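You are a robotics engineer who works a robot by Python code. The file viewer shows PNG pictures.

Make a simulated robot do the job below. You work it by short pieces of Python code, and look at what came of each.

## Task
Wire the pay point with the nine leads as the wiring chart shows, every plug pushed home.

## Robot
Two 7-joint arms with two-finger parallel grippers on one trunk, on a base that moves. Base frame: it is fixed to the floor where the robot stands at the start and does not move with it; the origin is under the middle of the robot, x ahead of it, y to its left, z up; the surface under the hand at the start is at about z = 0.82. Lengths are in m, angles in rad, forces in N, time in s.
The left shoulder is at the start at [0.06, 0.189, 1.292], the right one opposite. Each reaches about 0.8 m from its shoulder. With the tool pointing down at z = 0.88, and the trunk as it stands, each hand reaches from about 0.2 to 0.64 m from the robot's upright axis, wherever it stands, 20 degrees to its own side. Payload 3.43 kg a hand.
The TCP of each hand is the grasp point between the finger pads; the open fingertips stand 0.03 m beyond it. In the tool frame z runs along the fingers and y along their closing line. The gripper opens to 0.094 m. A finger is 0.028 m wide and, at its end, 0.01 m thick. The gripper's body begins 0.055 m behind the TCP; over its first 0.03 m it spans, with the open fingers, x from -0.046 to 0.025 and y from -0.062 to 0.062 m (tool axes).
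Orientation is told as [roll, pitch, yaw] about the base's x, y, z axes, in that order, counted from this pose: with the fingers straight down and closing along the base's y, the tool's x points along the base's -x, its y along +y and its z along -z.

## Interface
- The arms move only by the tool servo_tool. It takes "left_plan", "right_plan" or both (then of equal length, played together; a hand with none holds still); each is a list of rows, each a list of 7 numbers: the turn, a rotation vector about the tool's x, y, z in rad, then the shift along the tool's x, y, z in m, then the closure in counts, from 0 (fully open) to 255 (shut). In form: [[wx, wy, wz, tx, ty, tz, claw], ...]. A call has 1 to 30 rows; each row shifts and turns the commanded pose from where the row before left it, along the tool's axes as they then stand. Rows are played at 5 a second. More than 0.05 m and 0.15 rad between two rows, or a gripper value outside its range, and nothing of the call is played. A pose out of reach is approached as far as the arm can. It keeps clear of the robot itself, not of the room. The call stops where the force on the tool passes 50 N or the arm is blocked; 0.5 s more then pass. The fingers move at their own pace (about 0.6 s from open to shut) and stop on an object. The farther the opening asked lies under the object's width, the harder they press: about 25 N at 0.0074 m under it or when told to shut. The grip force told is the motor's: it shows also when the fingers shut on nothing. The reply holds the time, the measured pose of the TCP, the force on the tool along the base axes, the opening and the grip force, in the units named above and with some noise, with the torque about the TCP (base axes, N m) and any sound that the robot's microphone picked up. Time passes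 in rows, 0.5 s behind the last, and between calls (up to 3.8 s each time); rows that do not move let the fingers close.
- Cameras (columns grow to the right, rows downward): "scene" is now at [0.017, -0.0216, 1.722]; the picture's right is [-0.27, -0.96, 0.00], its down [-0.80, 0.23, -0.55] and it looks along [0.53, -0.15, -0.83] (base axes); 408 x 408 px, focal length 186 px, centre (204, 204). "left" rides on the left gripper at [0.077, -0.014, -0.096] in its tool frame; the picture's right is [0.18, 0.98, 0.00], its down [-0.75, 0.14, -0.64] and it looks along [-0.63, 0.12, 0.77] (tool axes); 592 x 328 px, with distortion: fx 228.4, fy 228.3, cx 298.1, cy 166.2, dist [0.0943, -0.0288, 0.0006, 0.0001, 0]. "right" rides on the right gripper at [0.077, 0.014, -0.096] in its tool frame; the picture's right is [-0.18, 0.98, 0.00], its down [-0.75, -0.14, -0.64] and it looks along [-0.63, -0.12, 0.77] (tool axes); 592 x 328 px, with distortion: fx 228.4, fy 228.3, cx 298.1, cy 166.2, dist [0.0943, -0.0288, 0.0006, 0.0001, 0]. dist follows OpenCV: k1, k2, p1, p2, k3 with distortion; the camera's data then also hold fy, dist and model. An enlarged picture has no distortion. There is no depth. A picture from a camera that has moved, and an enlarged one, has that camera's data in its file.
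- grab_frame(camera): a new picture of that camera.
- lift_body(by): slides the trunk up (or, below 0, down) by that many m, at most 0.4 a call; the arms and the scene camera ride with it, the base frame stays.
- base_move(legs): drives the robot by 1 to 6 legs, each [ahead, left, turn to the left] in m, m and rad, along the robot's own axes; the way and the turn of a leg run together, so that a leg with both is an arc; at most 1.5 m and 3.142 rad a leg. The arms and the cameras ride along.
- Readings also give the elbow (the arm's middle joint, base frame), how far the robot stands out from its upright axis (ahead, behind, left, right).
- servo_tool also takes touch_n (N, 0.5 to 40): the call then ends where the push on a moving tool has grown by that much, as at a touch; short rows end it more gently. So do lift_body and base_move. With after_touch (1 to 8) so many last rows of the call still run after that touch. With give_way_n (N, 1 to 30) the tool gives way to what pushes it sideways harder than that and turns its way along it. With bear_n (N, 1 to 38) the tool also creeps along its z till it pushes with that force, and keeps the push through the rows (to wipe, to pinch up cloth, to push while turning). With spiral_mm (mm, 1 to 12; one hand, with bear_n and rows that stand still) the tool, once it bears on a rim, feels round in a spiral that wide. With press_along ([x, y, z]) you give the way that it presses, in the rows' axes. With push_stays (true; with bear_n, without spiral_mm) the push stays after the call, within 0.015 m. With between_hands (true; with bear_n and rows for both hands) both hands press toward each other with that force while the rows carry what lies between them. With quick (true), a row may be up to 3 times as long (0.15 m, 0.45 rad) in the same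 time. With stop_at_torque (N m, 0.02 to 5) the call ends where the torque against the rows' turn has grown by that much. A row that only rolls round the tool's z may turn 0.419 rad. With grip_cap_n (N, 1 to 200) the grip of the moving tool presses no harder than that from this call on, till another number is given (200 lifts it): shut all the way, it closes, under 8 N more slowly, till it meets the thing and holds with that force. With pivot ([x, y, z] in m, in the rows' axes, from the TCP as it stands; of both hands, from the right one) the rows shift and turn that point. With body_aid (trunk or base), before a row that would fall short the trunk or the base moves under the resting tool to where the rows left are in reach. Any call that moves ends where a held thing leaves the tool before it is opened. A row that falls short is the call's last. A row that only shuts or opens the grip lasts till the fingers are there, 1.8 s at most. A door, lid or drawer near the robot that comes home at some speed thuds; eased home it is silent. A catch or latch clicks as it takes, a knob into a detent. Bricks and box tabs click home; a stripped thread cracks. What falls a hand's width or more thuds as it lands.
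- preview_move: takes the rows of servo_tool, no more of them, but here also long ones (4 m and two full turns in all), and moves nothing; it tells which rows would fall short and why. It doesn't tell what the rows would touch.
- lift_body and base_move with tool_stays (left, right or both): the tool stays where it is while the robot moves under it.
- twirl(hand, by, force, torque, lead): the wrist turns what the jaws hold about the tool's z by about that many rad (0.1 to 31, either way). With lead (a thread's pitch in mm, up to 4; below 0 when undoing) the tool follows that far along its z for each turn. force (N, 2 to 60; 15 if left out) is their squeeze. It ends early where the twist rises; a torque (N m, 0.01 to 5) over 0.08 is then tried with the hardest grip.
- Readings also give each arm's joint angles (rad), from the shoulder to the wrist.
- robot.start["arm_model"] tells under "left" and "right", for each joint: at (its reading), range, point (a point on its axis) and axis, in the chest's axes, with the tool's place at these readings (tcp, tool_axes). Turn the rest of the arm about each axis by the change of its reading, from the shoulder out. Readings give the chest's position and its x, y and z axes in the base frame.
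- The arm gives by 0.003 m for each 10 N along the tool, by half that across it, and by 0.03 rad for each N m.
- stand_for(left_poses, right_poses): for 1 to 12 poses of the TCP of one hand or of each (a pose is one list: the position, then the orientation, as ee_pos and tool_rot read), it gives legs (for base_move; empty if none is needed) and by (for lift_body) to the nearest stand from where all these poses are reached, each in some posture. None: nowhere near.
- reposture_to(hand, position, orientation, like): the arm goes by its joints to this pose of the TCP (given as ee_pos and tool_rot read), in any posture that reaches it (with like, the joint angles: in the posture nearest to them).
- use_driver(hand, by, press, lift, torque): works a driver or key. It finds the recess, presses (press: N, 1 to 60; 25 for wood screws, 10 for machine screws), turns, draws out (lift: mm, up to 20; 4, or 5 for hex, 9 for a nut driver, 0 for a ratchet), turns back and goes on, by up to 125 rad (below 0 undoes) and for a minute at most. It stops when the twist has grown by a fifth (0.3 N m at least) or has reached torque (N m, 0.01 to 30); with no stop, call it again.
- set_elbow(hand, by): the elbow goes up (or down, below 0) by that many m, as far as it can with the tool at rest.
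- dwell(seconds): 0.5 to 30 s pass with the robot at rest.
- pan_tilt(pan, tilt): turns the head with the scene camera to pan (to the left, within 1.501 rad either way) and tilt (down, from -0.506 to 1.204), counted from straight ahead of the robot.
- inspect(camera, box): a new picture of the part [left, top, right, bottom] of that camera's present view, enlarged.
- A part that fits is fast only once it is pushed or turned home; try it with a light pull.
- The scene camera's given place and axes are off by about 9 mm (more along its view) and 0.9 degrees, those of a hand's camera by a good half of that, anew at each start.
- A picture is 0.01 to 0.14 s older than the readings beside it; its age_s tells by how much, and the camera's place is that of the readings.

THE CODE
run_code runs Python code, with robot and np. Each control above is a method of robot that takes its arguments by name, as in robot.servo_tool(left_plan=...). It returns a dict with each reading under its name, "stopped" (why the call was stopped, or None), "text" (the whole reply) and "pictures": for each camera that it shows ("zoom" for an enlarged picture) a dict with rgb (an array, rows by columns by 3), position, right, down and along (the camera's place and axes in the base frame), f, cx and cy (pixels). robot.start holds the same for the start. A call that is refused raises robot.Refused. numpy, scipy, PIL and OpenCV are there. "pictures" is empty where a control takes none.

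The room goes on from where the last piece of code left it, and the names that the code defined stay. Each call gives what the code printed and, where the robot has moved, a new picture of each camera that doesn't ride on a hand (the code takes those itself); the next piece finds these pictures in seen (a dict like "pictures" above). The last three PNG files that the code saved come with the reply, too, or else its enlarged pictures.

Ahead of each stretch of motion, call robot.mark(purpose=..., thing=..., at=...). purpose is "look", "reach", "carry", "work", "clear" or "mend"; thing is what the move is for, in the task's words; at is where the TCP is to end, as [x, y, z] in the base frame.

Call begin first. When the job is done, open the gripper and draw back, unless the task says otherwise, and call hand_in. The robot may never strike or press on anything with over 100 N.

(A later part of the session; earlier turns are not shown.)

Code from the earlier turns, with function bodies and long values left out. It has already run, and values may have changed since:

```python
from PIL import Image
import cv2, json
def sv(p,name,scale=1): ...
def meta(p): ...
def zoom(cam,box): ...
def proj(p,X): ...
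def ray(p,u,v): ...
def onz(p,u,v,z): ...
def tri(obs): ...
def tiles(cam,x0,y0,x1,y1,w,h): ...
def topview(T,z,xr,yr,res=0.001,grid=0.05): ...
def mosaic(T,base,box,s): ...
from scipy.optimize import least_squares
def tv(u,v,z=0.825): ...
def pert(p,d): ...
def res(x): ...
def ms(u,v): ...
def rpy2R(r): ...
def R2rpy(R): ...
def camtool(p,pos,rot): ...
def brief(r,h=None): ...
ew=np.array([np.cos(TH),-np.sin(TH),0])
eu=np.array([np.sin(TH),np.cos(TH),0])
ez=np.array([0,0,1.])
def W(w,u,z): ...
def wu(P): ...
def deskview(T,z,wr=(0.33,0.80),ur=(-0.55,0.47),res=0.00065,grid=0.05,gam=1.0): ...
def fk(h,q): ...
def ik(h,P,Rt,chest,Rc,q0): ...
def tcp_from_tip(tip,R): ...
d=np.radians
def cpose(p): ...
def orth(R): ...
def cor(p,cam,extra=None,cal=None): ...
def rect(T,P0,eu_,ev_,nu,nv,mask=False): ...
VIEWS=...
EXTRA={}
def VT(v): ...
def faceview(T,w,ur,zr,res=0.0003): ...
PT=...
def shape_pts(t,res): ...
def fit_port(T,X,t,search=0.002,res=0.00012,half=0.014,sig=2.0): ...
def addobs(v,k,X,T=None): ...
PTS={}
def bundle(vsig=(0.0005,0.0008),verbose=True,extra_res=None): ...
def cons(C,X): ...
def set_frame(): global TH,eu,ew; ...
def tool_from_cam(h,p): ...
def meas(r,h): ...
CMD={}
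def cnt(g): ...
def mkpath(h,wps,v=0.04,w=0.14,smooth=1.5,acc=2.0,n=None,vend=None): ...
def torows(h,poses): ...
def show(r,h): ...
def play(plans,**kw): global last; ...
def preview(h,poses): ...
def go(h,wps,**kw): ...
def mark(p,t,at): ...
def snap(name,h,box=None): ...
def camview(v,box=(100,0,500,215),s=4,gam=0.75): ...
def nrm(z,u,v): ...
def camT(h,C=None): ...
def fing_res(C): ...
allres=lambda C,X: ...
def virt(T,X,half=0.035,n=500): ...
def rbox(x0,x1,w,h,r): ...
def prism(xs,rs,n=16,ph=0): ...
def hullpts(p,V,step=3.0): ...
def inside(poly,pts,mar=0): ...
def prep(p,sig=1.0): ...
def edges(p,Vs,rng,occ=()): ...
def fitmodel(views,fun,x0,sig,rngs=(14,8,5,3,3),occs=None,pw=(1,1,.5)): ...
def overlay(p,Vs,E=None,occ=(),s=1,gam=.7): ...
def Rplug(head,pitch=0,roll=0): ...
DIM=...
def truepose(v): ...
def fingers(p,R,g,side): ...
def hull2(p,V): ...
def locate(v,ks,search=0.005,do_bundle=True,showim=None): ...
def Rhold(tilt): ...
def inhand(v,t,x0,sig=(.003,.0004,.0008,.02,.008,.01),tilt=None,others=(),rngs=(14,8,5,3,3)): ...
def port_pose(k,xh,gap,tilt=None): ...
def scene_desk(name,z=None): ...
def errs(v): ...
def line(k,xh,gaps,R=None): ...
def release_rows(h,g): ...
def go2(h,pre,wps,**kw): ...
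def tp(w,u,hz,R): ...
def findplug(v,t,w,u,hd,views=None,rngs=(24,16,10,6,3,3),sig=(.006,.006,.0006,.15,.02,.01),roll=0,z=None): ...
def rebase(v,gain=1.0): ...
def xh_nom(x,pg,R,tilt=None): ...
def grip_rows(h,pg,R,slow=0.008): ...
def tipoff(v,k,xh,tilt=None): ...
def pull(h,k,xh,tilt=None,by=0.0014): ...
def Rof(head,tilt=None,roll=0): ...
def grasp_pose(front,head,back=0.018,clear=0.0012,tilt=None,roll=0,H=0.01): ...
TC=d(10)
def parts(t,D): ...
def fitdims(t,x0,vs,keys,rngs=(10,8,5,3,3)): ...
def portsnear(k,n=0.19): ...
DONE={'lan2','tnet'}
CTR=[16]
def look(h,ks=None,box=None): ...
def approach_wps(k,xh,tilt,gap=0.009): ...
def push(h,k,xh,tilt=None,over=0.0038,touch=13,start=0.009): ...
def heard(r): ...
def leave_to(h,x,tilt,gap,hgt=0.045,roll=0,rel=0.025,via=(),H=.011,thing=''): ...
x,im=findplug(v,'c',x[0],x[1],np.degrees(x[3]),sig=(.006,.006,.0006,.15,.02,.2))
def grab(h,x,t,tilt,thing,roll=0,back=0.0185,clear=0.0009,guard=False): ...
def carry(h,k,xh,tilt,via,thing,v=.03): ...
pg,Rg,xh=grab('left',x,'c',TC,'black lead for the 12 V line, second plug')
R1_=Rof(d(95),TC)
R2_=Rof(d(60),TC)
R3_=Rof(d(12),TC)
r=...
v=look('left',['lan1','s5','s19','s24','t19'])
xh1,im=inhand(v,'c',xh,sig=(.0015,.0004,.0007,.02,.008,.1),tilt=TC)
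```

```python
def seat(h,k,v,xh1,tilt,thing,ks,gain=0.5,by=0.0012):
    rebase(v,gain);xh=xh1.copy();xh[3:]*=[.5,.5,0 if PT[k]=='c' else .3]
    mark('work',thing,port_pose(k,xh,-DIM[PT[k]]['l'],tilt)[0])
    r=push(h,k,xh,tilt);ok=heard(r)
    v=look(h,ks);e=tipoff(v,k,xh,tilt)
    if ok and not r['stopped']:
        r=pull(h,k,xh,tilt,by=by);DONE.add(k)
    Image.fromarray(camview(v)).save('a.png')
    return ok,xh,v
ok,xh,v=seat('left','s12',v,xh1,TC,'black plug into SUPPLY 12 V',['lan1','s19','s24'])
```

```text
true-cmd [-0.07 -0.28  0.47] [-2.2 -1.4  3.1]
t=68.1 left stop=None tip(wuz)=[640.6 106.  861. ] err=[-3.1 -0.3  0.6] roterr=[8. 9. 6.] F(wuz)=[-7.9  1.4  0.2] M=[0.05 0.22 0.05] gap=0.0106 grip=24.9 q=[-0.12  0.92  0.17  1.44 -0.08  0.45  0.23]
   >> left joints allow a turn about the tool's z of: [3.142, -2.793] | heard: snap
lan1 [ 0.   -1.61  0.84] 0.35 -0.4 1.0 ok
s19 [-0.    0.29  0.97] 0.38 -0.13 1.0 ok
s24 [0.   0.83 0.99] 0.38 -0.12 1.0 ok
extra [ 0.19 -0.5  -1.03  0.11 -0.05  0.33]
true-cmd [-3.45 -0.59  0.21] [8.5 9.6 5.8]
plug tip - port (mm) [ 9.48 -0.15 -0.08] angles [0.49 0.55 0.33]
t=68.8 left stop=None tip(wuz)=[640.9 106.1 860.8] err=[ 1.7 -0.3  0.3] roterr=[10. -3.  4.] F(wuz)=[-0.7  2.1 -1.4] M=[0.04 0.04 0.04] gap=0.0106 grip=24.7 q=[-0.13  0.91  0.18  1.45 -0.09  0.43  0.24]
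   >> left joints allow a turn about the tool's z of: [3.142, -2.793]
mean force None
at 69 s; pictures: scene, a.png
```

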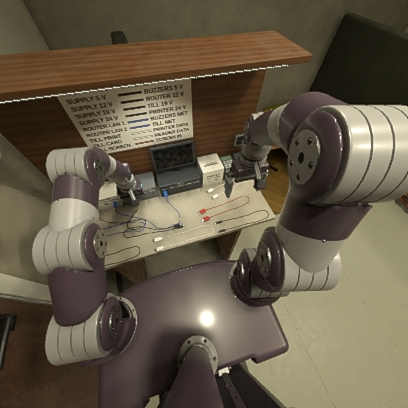

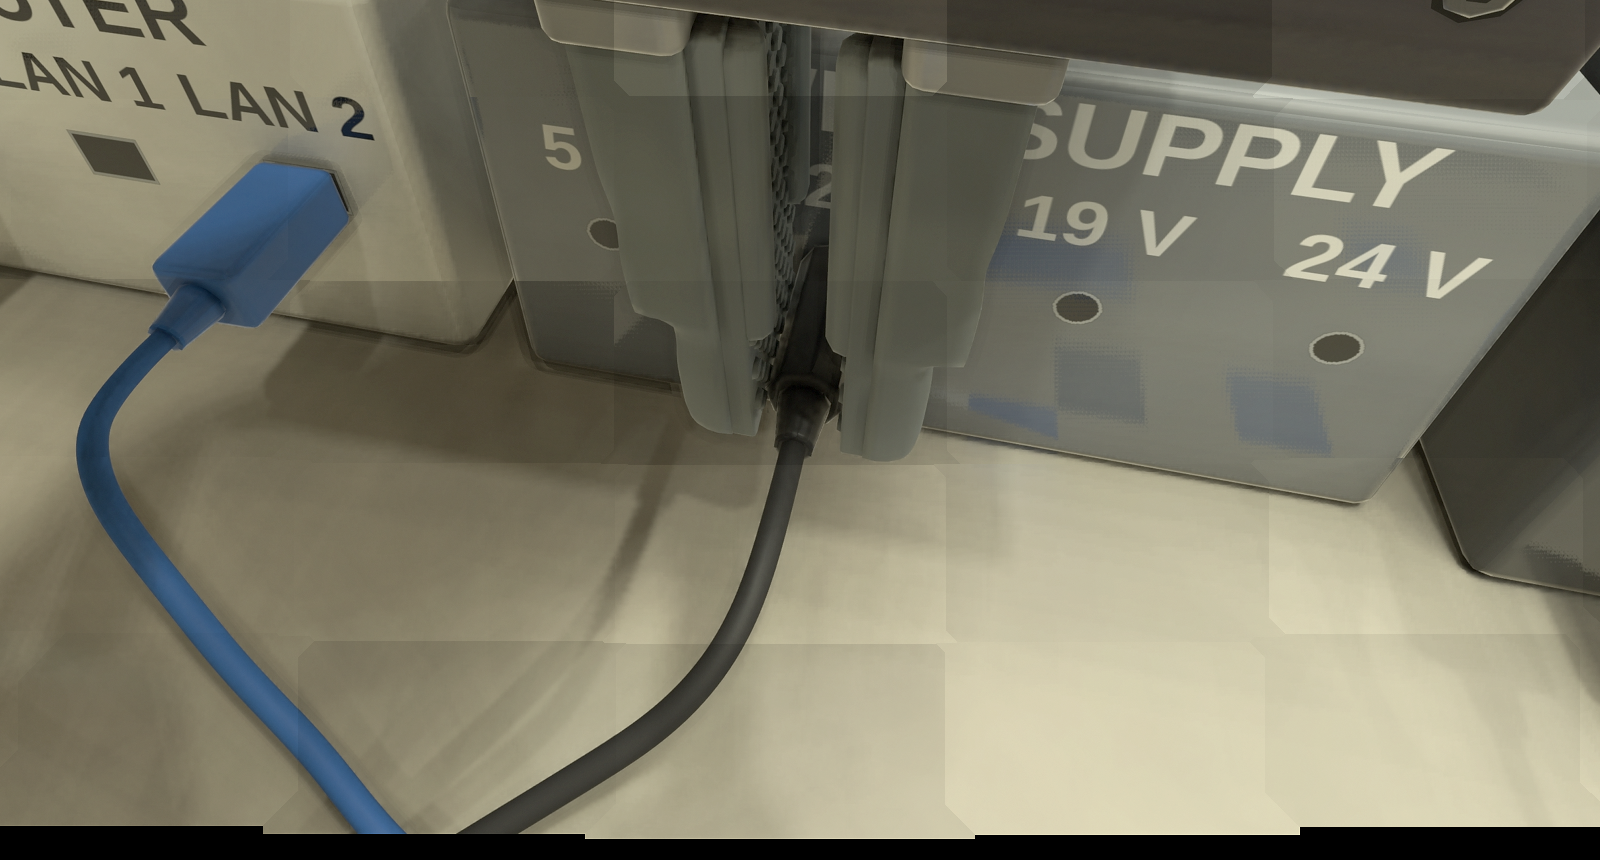

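```python
x,im=findplug('L19','n',.553,.343,90);Image.fromarray(im).save('c.png')
assert abs(x[0]-.553)<.006 and abs(x[1]-.343)<.008
TN=d(12)
Rv=Rof(d(35),TN)
r=leave_to('left',x,TN,0.027,rel=0.021,H=.0125,via=[(tp(0.585,0.19,0.085,Rv),Rv,None)],thing='blue lead for the buzzers, far plug')
v=look('left',['b5','bnet']);Image.fromarray(camview(v,(0,0,592,215),2.7)).save('a.png')
x,im=findplug(v,'n',x[0],x[1],np.degrees(x[3]));Image.fromarray(im).save('c.png')
```

```text
plug [553.8 345.  826.4] [90.   0.3  0.9] +- [0.12 0.25 0.37] [0.2 0.6 0.4] height over desk 4.7
rows 17
t=73.2 left stop=None tip(wuz)=[553.2 319.5 870.5] err=[-0.6  1.8  0.9] roterr=[-1. -2. -1.] F(wuz)=[-0.7 -0.2  0.2] M=[-0.02 -0.01 -0.01] gap=0.0270 grip=0.0 q=[ 0.25  0.76  0.28  1.61 -0.44  0.49  1.74]
   >> left joints allow a turn about the tool's z of: [4.712, -1.222]
b5 [ 0.   -0.39 -1.47] 0.38 -0.1 1.0 ok
bnet [-0.   -0.35 -1.5 ] 0.37 -0.34 1.0 ok
extra [-0.28  1.15 -0.38 -0.3  -0.06 -0.29]
true-cmd [-0.01  0.96 -0.35] [-0.7 -1.3 -0.7]
plug [554.  344.3 827.2] [90.3  0.6  0. ] +- [0.06 0.39 0.43] [0.2 0.7 0.4] height over desk 5.5
at 73 s; pictures: scene, a.png, c.png
```

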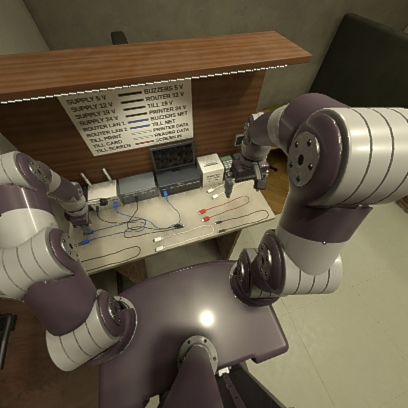

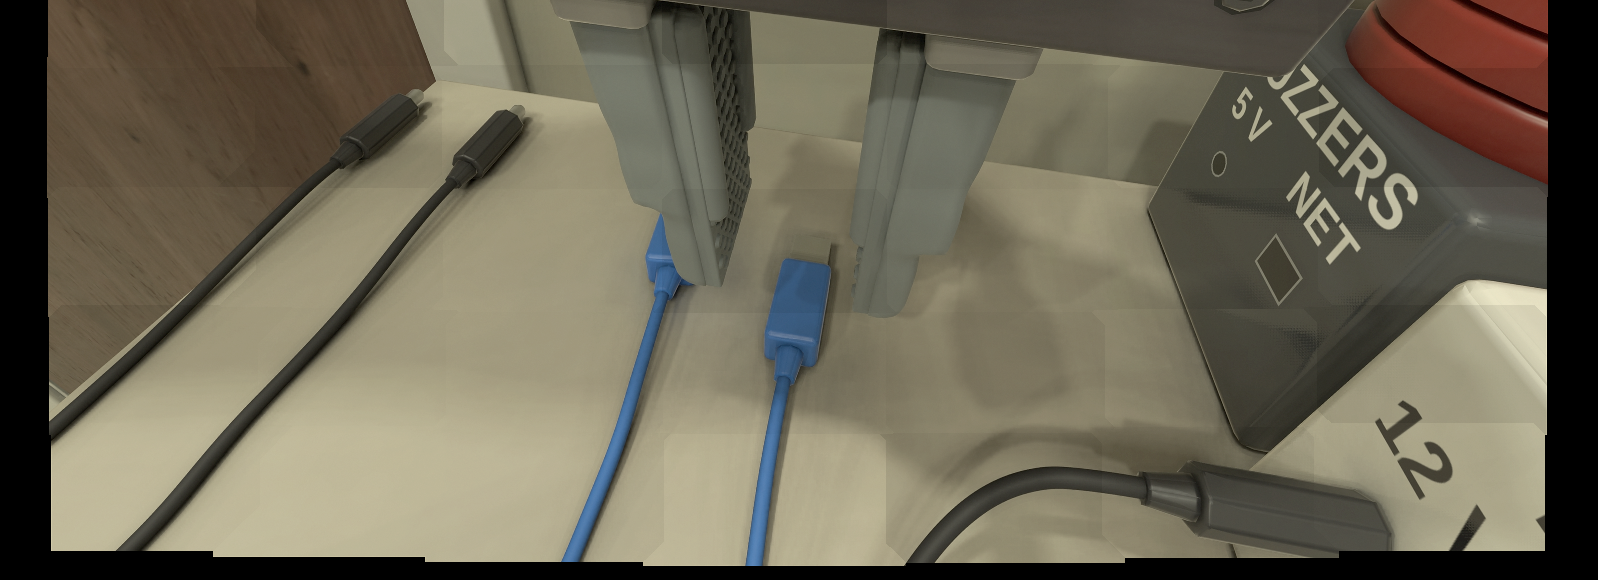

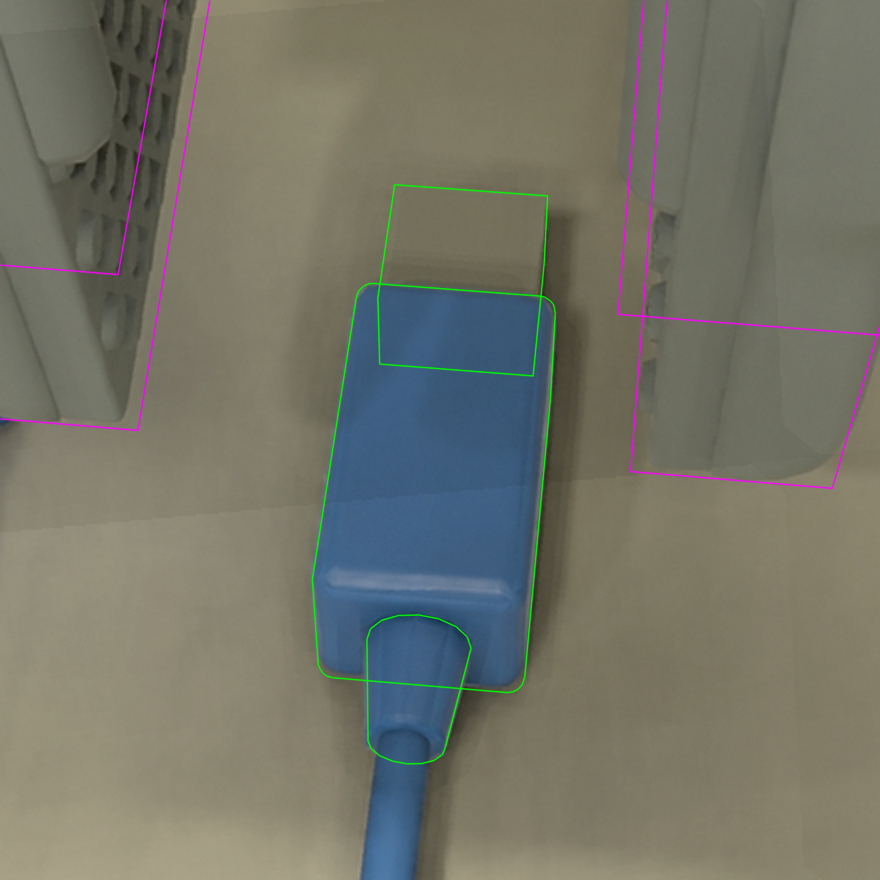

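```python
rebase(v,0.4)
pg,Rg,xh=grab('left',x,'n',TN,'blue lead for the buzzers, far plug',back=0.019,clear=0.0015);print(xh)
R2_=Rof(d(55),TN);R3_=Rof(d(8),TN)
r=carry('left','lan1',xh,TN,[(pg+ez*0.03,Rg,None,0.02),(tp(0.562,0.285,0.062,R2_),R2_,None),(tp(0.583,0.245,0.056,R3_),R3_,None)],'blue lead to ROUTER LAN 1')
v=look('left',['b5','bnet','s5','s19'])
xh1,im=inhand(v,'n',xh,sig=(.0015,.0004,.0007,.015,.008,.01),tilt=TN);Image.fromarray(im).save('b.png');Image.fromarray(camview(v,(0,0,592,215),2.7)).save('a.png');e=tipoff(v,'lan1',xh1,TN)
```

```text
true-cmd [-0.01  0.96 -0.35] [-0.7 -1.3 -0.7]
t=75.0 left stop=None tip(wuz)=[554.3 325.1 825.8] err=[ 0.2 -0.3 -0.3] roterr=[ 5. -1.  2.] F(wuz)=[ 0.7 -0.2 -0.6] M=[ 0.   -0.02  0.  ] gap=0.0139 grip=25.3 q=[ 0.26  0.86  0.31  1.52 -0.51  0.44  1.81]
   >> left joints allow a turn about the tool's z of: [4.712, -1.222]
[0.019      0.         0.00111183 0.         0.         0.        ]
t=79.1 left stop=None tip(wuz)=[617.4 242.1 860.8] err=[-1.9 -0.8 -0.1] roterr=[0. 1. 4.] F(wuz)=[ 0.3 -0.1 -0.2] M=[0.01 0.01 0.01] gap=0.0138 grip=24.9 q=[ 0.18  0.88  0.14  1.62  0.1   0.3  -0.24]
   >> left joints allow a turn about the tool's z of: [2.618, -3.142]
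b5 [0.   0.   0.75] 0.41 -0.1 1.0 ok
bnet [ 0.   -0.11  0.78] 0.38 -0.34 1.0 ok
s5 [0.   0.15 1.24] 0.37 -0.08 1.0 ok
s19 [-0.    0.56  1.37] 0.18 -0.14 0.56 skip
extra [ 0.11 -0.72  0.4   0.04 -0.15  1.14]
true-cmd [ 0.19 -0.55 -0.37] [-0.7  1.   4.7]
inhand [20.09 -0.1  -0.06  6.03  4.83 -3.12] +- [0.45 0.1  0.41 7.83 2.99 8.25] front [639.5 242.4 860.5]
plug tip - port (mm) [-7.75 -0.42 -1.7 ] angles [-0.22  0.4   0.55]
at 79 s; pictures: scene, b.png, a.png
```

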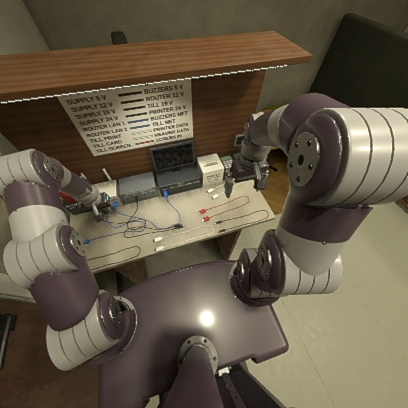

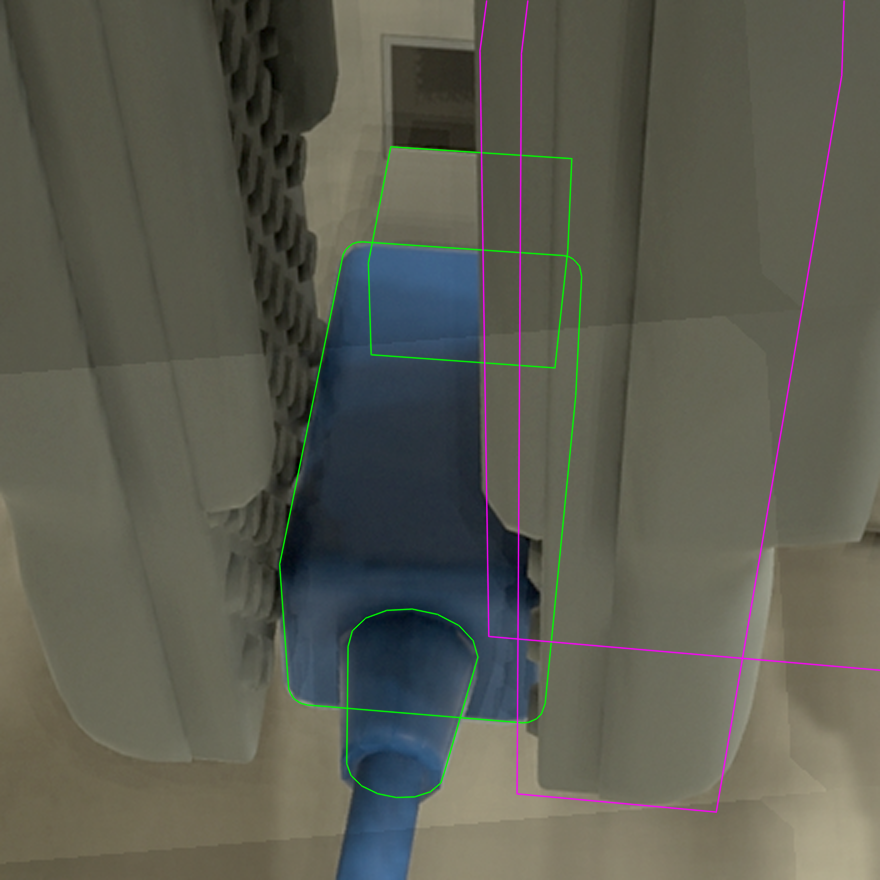

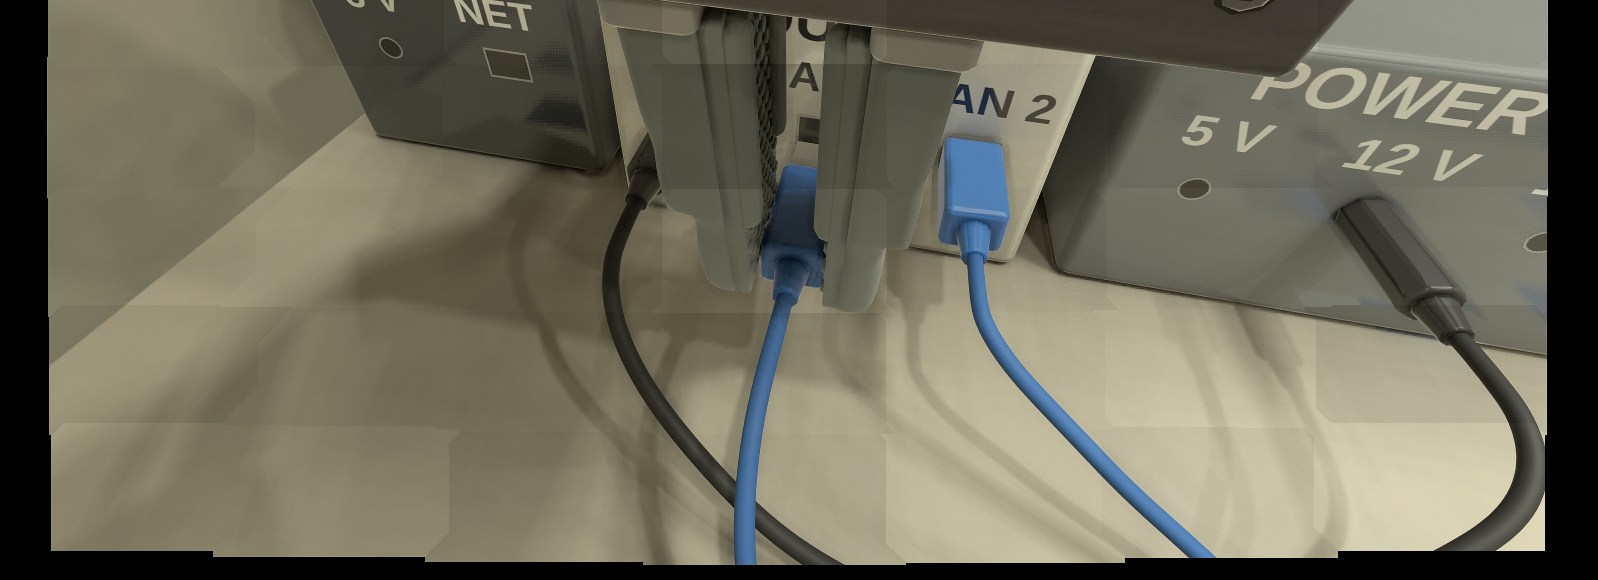

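```python
xh1[0]-=.0003;xh1[2]+=.0003
ok,xh,v=seat('left','lan1',v,xh1,TN,'blue plug into ROUTER LAN 1',['b5','bnet','s5'],by=0.002)
Image.fromarray(scene_desk('S25')).save('c.png')
```

```text
true-cmd [ 0.19 -0.55 -0.37] [-0.7  1.   4.7]
t=81.9 left stop=None tip(wuz)=[637.8 243.3 862.7] err=[-4.9  0.2  0.9] roterr=[ 5.  1. -4.] F(wuz)=[-8.1  0.   3.1] M=[-0.01  0.16  0.02] gap=0.0138 grip=24.9 q=[ 0.18  0.93  0.11  1.54  0.07  0.36 -0.21]
   >> left joints allow a turn about the tool's z of: [2.793, -3.142] | heard: snap
b5 [ 0.    0.11 -0.02] 0.41 -0.08 1.0 ok
bnet [ 0.   -0.12  0.07] 0.36 -0.33 1.0 ok
s5 [ 0.   -0.66  0.42] 0.37 -0.07 1.0 ok
extra [ 0.39 -0.15  0.6  -0.1  -0.04  0.98]
true-cmd [-3.99 -0.63  0.37] [5.5 3.4 0.2]
plug tip - port (mm) [11.19 -0.43  0.21] angles [0.31 0.2  0.01]
t=82.6 left stop=None tip(wuz)=[637.7 243.4 862.4] err=[0.6 0.2 0.6] roterr=[ 4. -5. -3.] F(wuz)=[ 1.8  0.9 -0.7] M=[0.02 0.01 0.03] gap=0.0138 grip=25.1 q=[ 0.18  0.92  0.12  1.56  0.08  0.34 -0.22]
   >> left joints allow a turn about the tool's z of: [2.793, -3.142]
mean force None
at 83 s; pictures: scene, a.png, c.png
```

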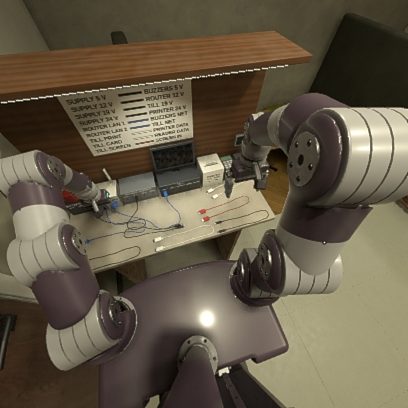

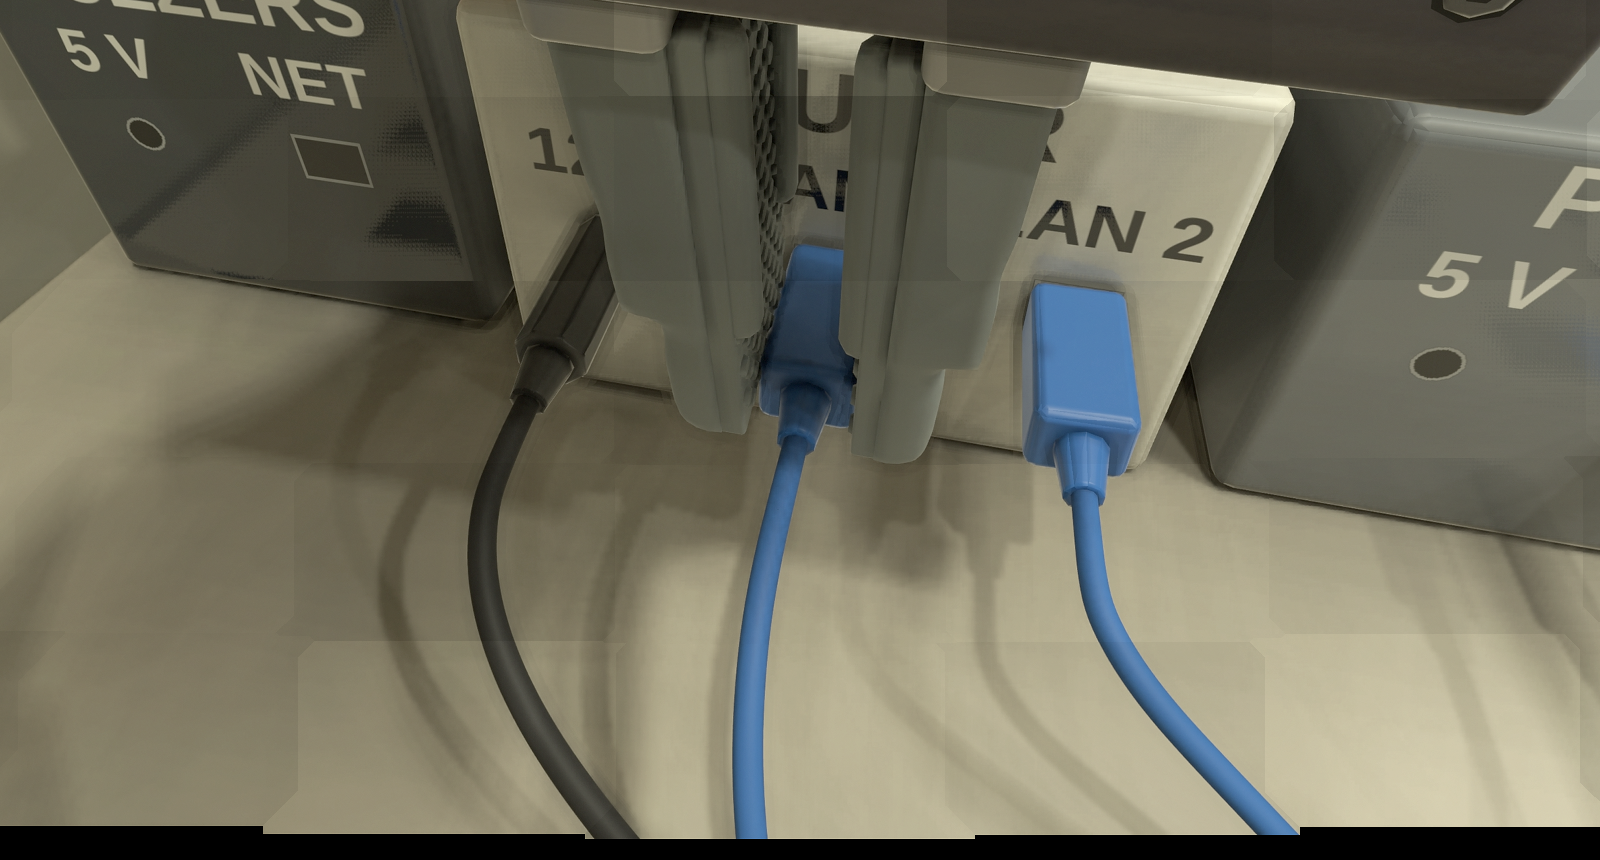

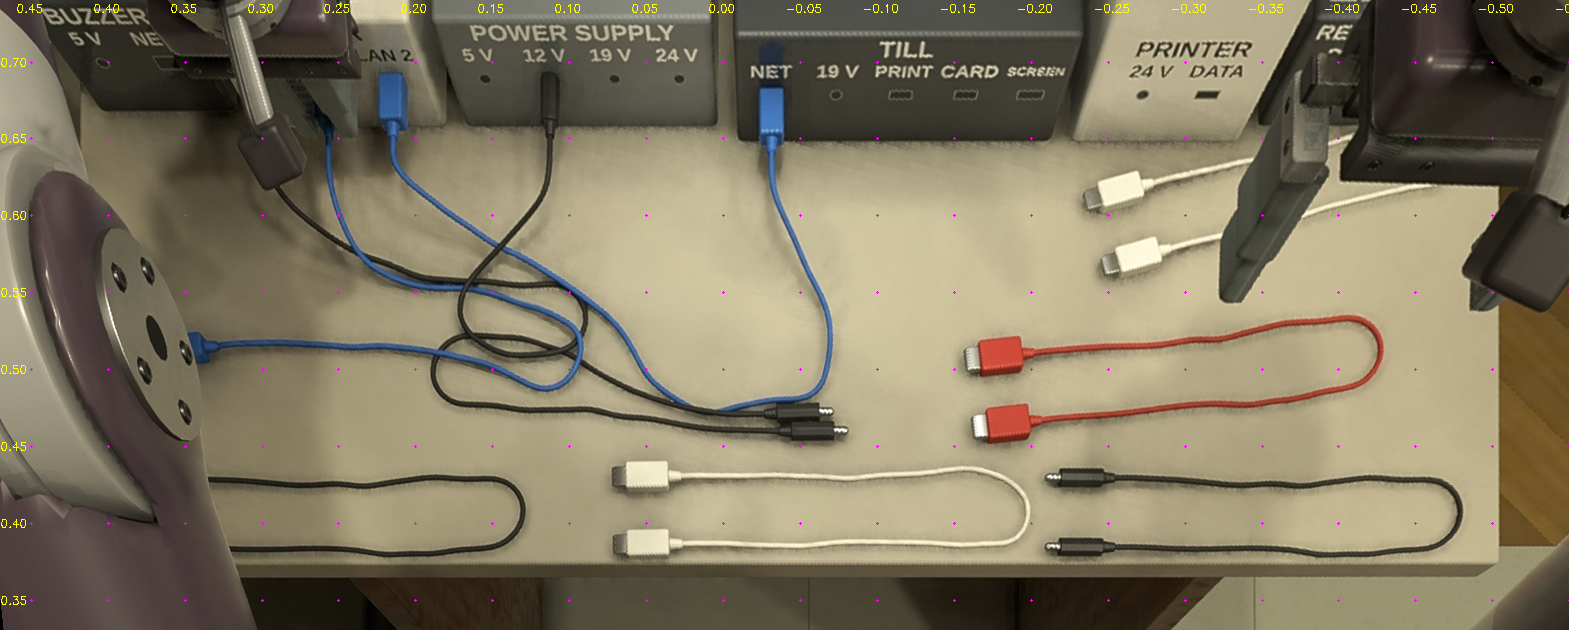

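```python
x,im=findplug('L19','n',.511,.364,93);Image.fromarray(im).save('c.png')
assert abs(x[0]-.511)<.006 and abs(x[1]-.364)<.008
TB=d(18)
r=leave_to('left',x,TB,0.027,rel=0.023,H=.0125,thing='blue lead for the buzzers, second plug')
v=look('left',['b5','bnet']);Image.fromarray(camview(v,(0,0,592,215),2.7)).save('a.png')
x,im=findplug(v,'n',x[0],x[1],np.degrees(x[3]));Image.fromarray(im).save('c.png')
a=np.hstack([faceview(VT(q),0.672,(0.28,0.44),(0.81,1.0),0.0004) for q in('L0','R0','S2')]);Image.fromarray(a).save('b.png')
```

```text
plug [510.7 363.4 826.5] [96.5  0.5  0.3] +- [0.25 0.31 0.4 ] [0.3 0.4 0.5] height over desk 4.9
rows 18
t=86.8 left stop=None tip(wuz)=[514.1 332.9 870.7] err=[-0.3  1.   0.9] roterr=[ 4. -3. -1.] F(wuz)=[-0.5 -0.1 -0.1] M=[0. 0. 0.] gap=0.0262 grip=0.1 q=[ 0.24  0.64  0.44  1.65 -0.72  0.49  2.13]
   >> left joints allow a turn about the tool's z of: [5.236, -0.873]
b5 [0.   0.41 1.47] 0.42 -0.13 1.0 ok
bnet [0.   1.26 0.97] 0.17 -0.87 0.44 skip
extra [ 0.44 -1.14  0.18  0.26  0.15  0.31]
true-cmd [1.28 1.76 0.51] [ 5.4 -1.9 -0.3]
plug [511.4 363.3 827. ] [95.9  0.5  0.3] +- [0.09 0.43 0.4 ] [0.2 0.7 0.4] height over desk 5.4
at 87 s; pictures: scene, a.png, c.png, b.png
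```

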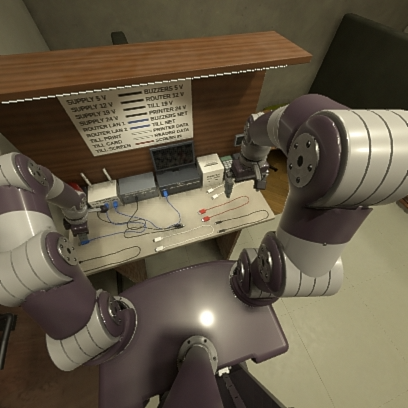

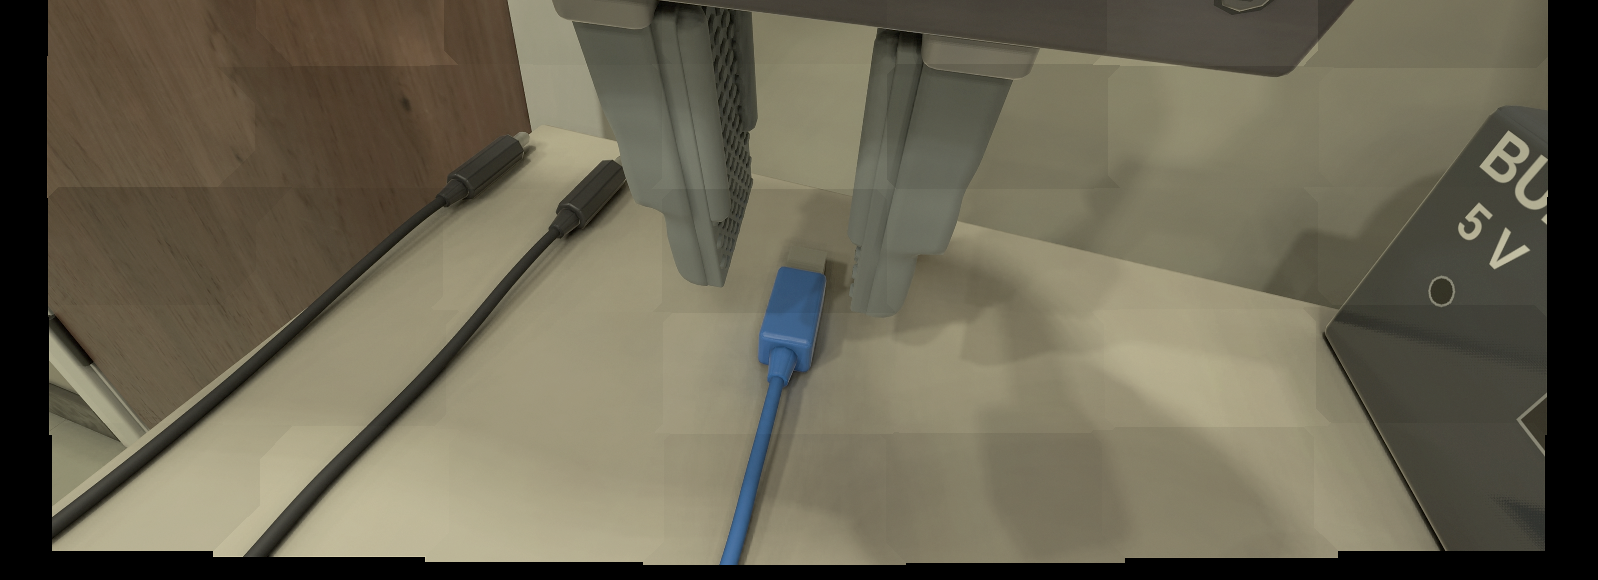

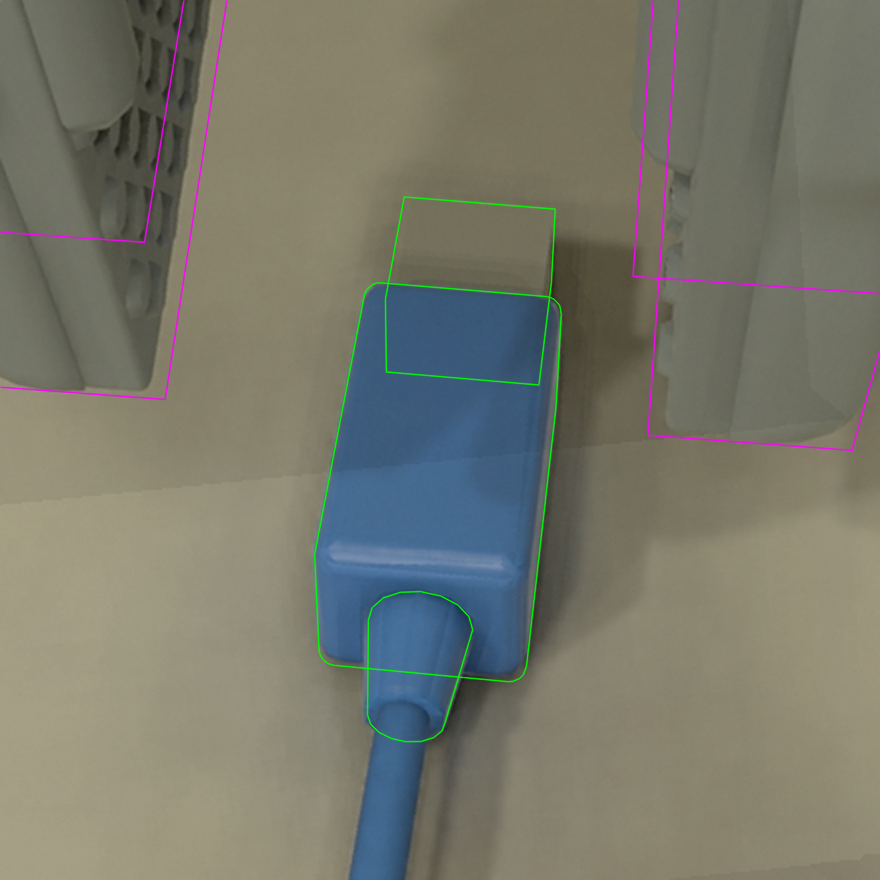

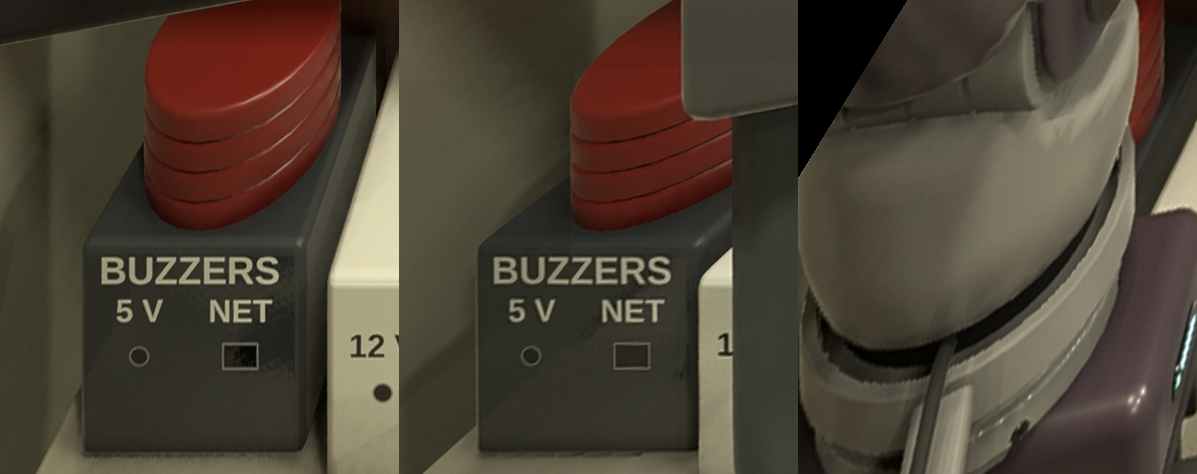

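```python
TB=d(15)
rebase(v,0.4)
pg,Rg,xh=grab('left',x,'n',TB,'blue lead for the buzzers, second plug',back=0.019,clear=0.0012);print(xh)
R2_=Rof(d(50),TB);R3_=Rof(d(8),TB)
r=carry('left','bnet',xh,TB,[(pg+ez*0.025+ew*0.004,Rg,None,0.02),(tp(0.56,0.345,0.048,R2_),R2_,None),(tp(0.598,0.343,0.046,R3_),R3_,None)],'blue lead to BUZZERS NET')
v=look('left',['b5','s5'])
xh1,im=inhand(v,'n',xh,sig=(.0015,.0004,.0007,.015,.008,.01),tilt=TB);Image.fromarray(im).save('b.png');Image.fromarray(camview(v,(0,0,592,215),2.7)).save('a.png');e=tipoff(v,'bnet',xh1,TB)
```

```text
true-cmd [1.28 1.76 0.51] [ 5.4 -1.9 -0.3]
t=88.8 left stop=None tip(wuz)=[514.2 345.8 826.7] err=[0.9 1.2 0.3] roterr=[ 3. -0. -4.] F(wuz)=[0.5 0.1 0.7] M=[-0.02 -0.01 -0.03] gap=0.0138 grip=25.3 q=[ 0.3   0.75  0.46  1.58 -0.73  0.4   2.08]
   >> left joints allow a turn about the tool's z of: [5.061, -1.047]
[0.019      0.         0.00056347 0.         0.         0.        ]
t=92.7 left stop=None tip(wuz)=[628.7 343.6 862.2] err=[-0.5  1.3  0.5] roterr=[-3.  0. -1.] F(wuz)=[0.2 0.  0.3] M=[-0.04 -0.03  0.02] gap=0.0138 grip=25.2 q=[ 0.4   0.98  0.02  1.57  0.3   0.33 -0.64]
   >> left joints allow a turn about the tool's z of: [2.269, -3.665]
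b5 [-0.   -2.89 -1.84] 0.03 -0.44 0.92 skip
s5 [0.   4.92 4.92] 0.0 -0.36 0.0 skip
extra [0. 0. 0. 0. 0. 0.]
true-cmd [ 0.14 -0.79  0.18] [-3.6  1.2  0.3]
inhand [19.23  0.13 -0.27 11.61 11.52 -1.1 ] +- [0.43 0.1  0.36 7.06 2.96 7.74] front [648.5 341.6 861.6]
plug tip - port (mm) [-8.66 -0.62 -0.83] angles [-0.27  0.73  0.67]
at 93 s; pictures: scene, b.png, a.png
```

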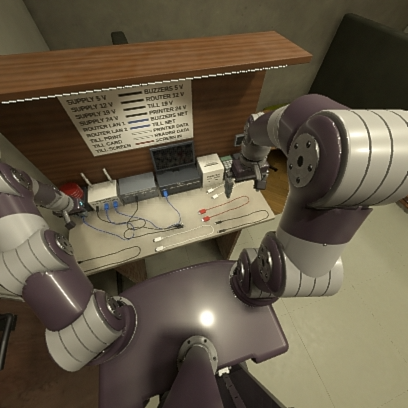

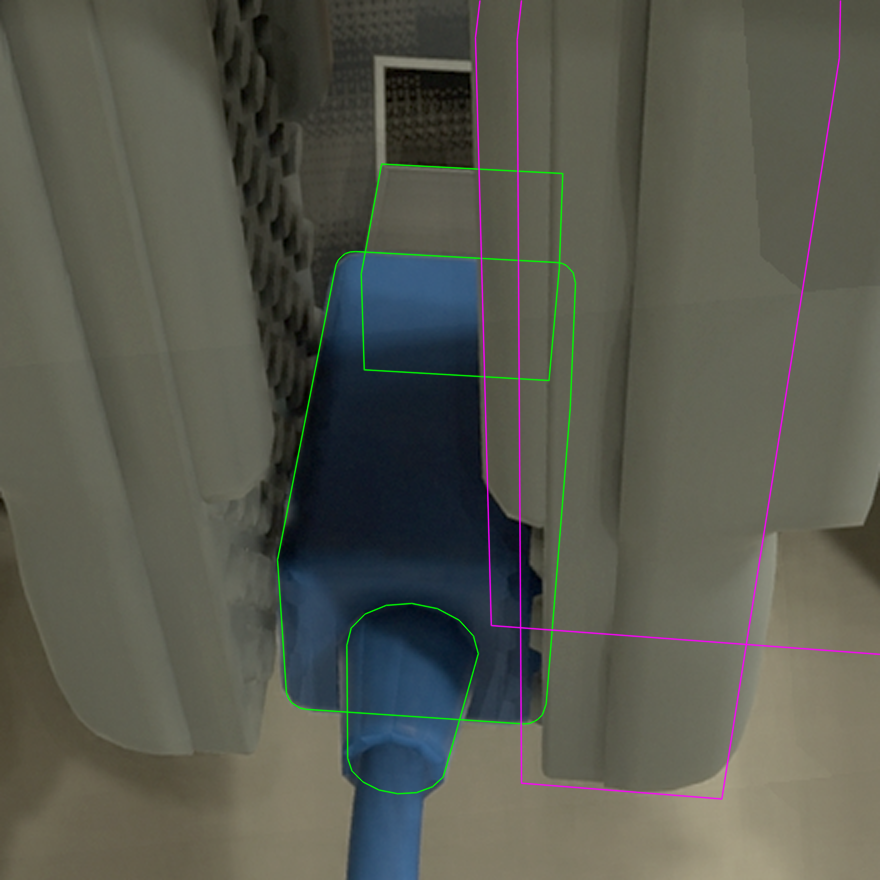

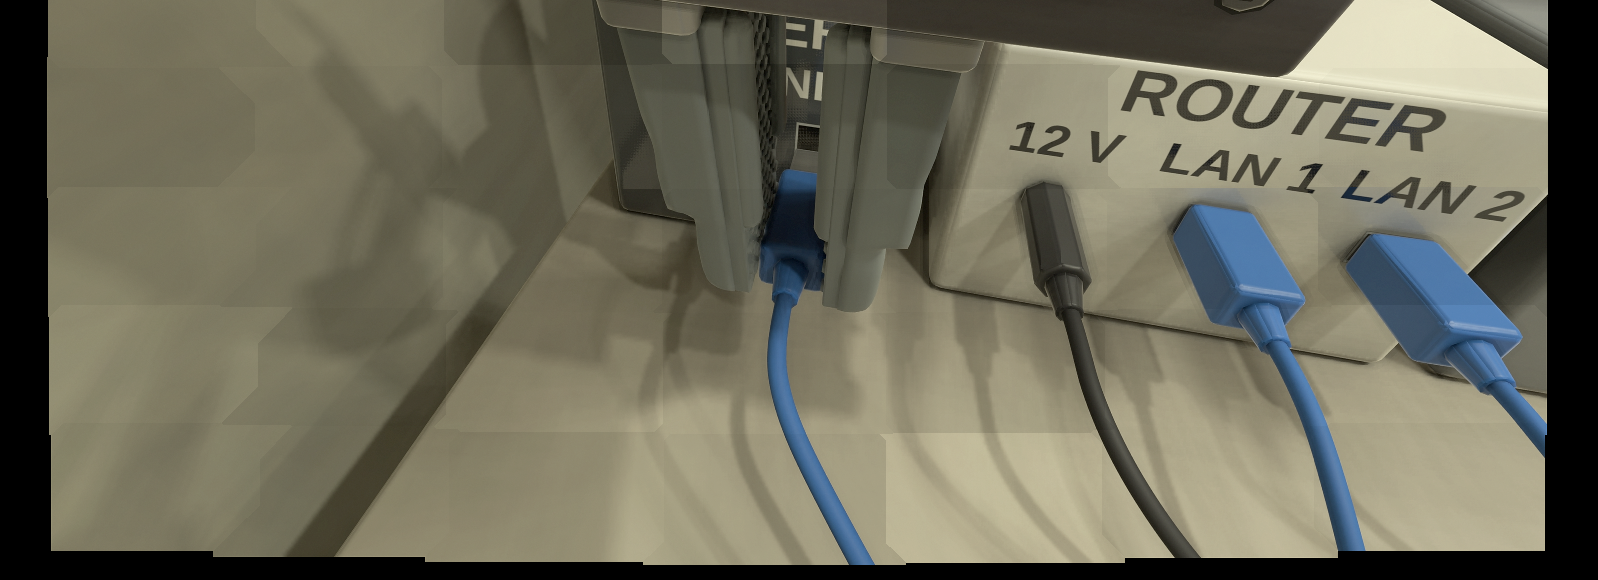

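```python
REF=dict(b5='L0',bnet='L0',r12='L0',lan1='L0',lan2='L0',s5='R5',s12='R5',s19='R5',s24='R5',tnet='R0',t19='R0',tprint='R0',tcard='R0',tscr='R5',p24='R5',pdata='R5',rdata='R5',scr='R5')
RES=0.0002
def patch(T,X,hu,hz):
    nu=2*int(hu/RES)+1;nz=2*int(hz/RES)+1
    im,m=rect(T,X+eu*RES*(nu//2)+ez*RES*(nz//2),-RES*eu,-RES*ez,nu,nz,mask=True)
    g=im[...,:2].astype(np.float32).mean(2);return g,m
TPL={}
for k in PT:
    T=VT(REF[k])
    for du in(-.007,.007):
        off=eu*du+ez*.018;g,m=patch(T,PTS[k]+off,.0085,.0062);TPL[k,du]=(off,g)
def locate2(v,ks=None,prior=(0.0008,0.001)):
    h=VIEWS[v][0];EXTRA.pop(v,None);T=VT(v);o,R=cpose(T[0]);ob=[];used=[]
    for (k,du),(off,tp_) in TPL.items():
        X=PTS[k]+off;Y=R.T@(X-o)
        if Y[2]<0.03 or abs(Y[0]/Y[2])>1.2 or abs(Y[1]/Y[2])>.7: continue
        g,m=patch(T,X,.0085+.005,.0062+.005);g=cv2.GaussianBlur(g,(0,0),1.0)
        c=cv2.matchTemplate(g,tp_,cv2.TM_CCOEFF_NORMED);j,i=np.unravel_index(c.argmax(),c.shape)
        if c[j,i]<0.88 or i in(0,c.shape[1]-1) or j in(0,c.shape[0]-1) or m[j:j+tp_.shape[0],i:i+tp_.shape[1]].mean()<.999: continue
        sub=lambda a,b,c_:.5*(a-c_)/(a-2*b+c_)
        di=i+sub(*c[j,i-1:i+2])-c.shape[1]//2;dj=j+sub(*c[j-1:j+2,i])-c.shape[0]//2
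        Y=R.T@(X-eu*di*RES-ez*dj*RES-o);ob.append((X,Y[:2]/Y[2]));used.append(k)
    for k in PT:
        if k in DONE: continue
        Y=R.T@(PTS[k]-o)
        if Y[2]<0.03 or abs(Y[0]/Y[2])>1.2 or abs(Y[1]/Y[2])>.7 or Y[2]>.35: continue
        Xn,s_,gr,im,fr=fit_port(T,PTS[k],PT[k],search=.004)
        if s_>0.25 and abs(gr+0.0002)<0.0004 and max(fr,1-fr)>0.97:
            Y=R.T@(Xn-o);ob.append((PTS[k],Y[:2]/Y[2]));used.append(k.upper())
    if not ob: print('no landmarks');return
    X=np.array([a for a,b in ob]);xy=np.array([b for a,b in ob]);sg=np.array([prior[0]]*3+[prior[1]]*3)
    def f(x,raw=False):
        o2,R2=cpose(cor(VIEWS[v][1][0],h,x*sg));Y=(X-o2)@R2;e=(Y[:,:2]/Y[:,2:]-xy)*Y[:,2:]
        if raw: return e
        e=e/0.00012;e=e/(1+(e/2.5)**2)**.4;return np.r_[e.ravel(),x]
    x=least_squares(lambda x:np.r_[f(x,True).ravel()/.0005,x],np.zeros(6)).x
    s=least_squares(f,x);EXTRA[v]=s.x*sg;e=f(s.x,True)
    print('landmarks',' '.join(used),'rms %.2f max %.2f mm'%(1000*np.sqrt((e**2).mean()),1000*abs(e).max()),'extra',(EXTRA[v]*1000).round(2))
for q in('L12','L24'):
    old=EXTRA[q].copy();D0=DONE.copy();DONE.update(PT);locate2(q);DONE.clear();DONE.update(D0);print((old*1000).round(2));EXTRA[q]=old
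locate2(v);errs(v);e=tipoff(v,'bnet',xh1,TB)
def look(h,ks=None,box=None):
    CTR[0]+=1;v=h[0].upper()+str(CTR[0]);snap(v,h,box);locate2(v);errs(v);return v
```

```text
landmarks lan2 lan2 s5 s5 s12 s12 s19 s19 t19 tprint tprint tcard tcard tscr rms 0.09 max 0.25 mm extra [ 0.13  0.56 -0.89  0.06  0.26 -1.51]
[ 0.34  0.49 -0.5   0.09 -0.09 -1.35]
landmarks b5 b5 bnet bnet lan2 s5 s5 s12 rms 0.09 max 0.29 mm extra [ 0.39 -0.01  0.01 -0.06 -0.74  1.25]
[ 0.39 -0.08  0.59 -0.12 -0.04  0.97]
landmarks r12 r12 lan1 lan1 lan2 lan2 rms 0.03 max 0.06 mm extra [ 0.26 -0.04 -0.61 -0.02 -0.14  0.44]
true-cmd [-0.42 -0.63  0.5 ] [-3.3  1.2 -0.1]
plug tip - port (mm) [-9.22 -0.46 -0.52] angles [-0.26  0.73  0.65]
at 93 s; pictures: none, as the robot has not moved
```

```python
ok,xh,v=seat('left','bnet',v,xh1,TB,'blue plug into BUZZERS NET',None,by=0.002)
Image.fromarray(scene_desk('S28')).save('c.png')
```

```text
true-cmd [-0.42 -0.63  0.5 ] [-3.3  1.2 -0.1]
t=95.8 left stop=None tip(wuz)=[647.4 341.5 861.8] err=[-5.6 -0.9 -0.5] roterr=[ 4.  6. -0.] F(wuz)=[-7.7  2.8  1.8] M=[0.1  0.18 0.07] gap=0.0138 grip=24.9 q=[ 0.38  1.04 -0.01  1.48  0.23  0.39 -0.56]
   >> left joints allow a turn about the tool's z of: [2.443, -3.491] | heard: snap
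landmarks r12 r12 lan1 lan1 lan2 rms 0.02 max 0.02 mm extra [ 0.09 -0.74 -0.6   0.18 -0.13  0.05]
true-cmd [-3.91 -0.51  0.05] [ 1.7  4.7 -1.6]
plug tip - port (mm) [11.21 -0.52 -0.13] angles [ 0.1   0.27 -0.09]
t=96.4 left stop=None tip(wuz)=[647.5 341.5 861.7] err=[-0.  -1.  -0.7] roterr=[ 4. -2. -2.] F(wuz)=[ 0.6  2.2 -0.8] M=[0.05 0.01 0.09] gap=0.0138 grip=24.8 q=[ 0.38  1.03  0.    1.5   0.25  0.37 -0.58]
   >> left joints allow a turn about the tool's z of: [2.443, -3.491]
mean force None
at 96 s; pictures: scene, a.png, c.png
```

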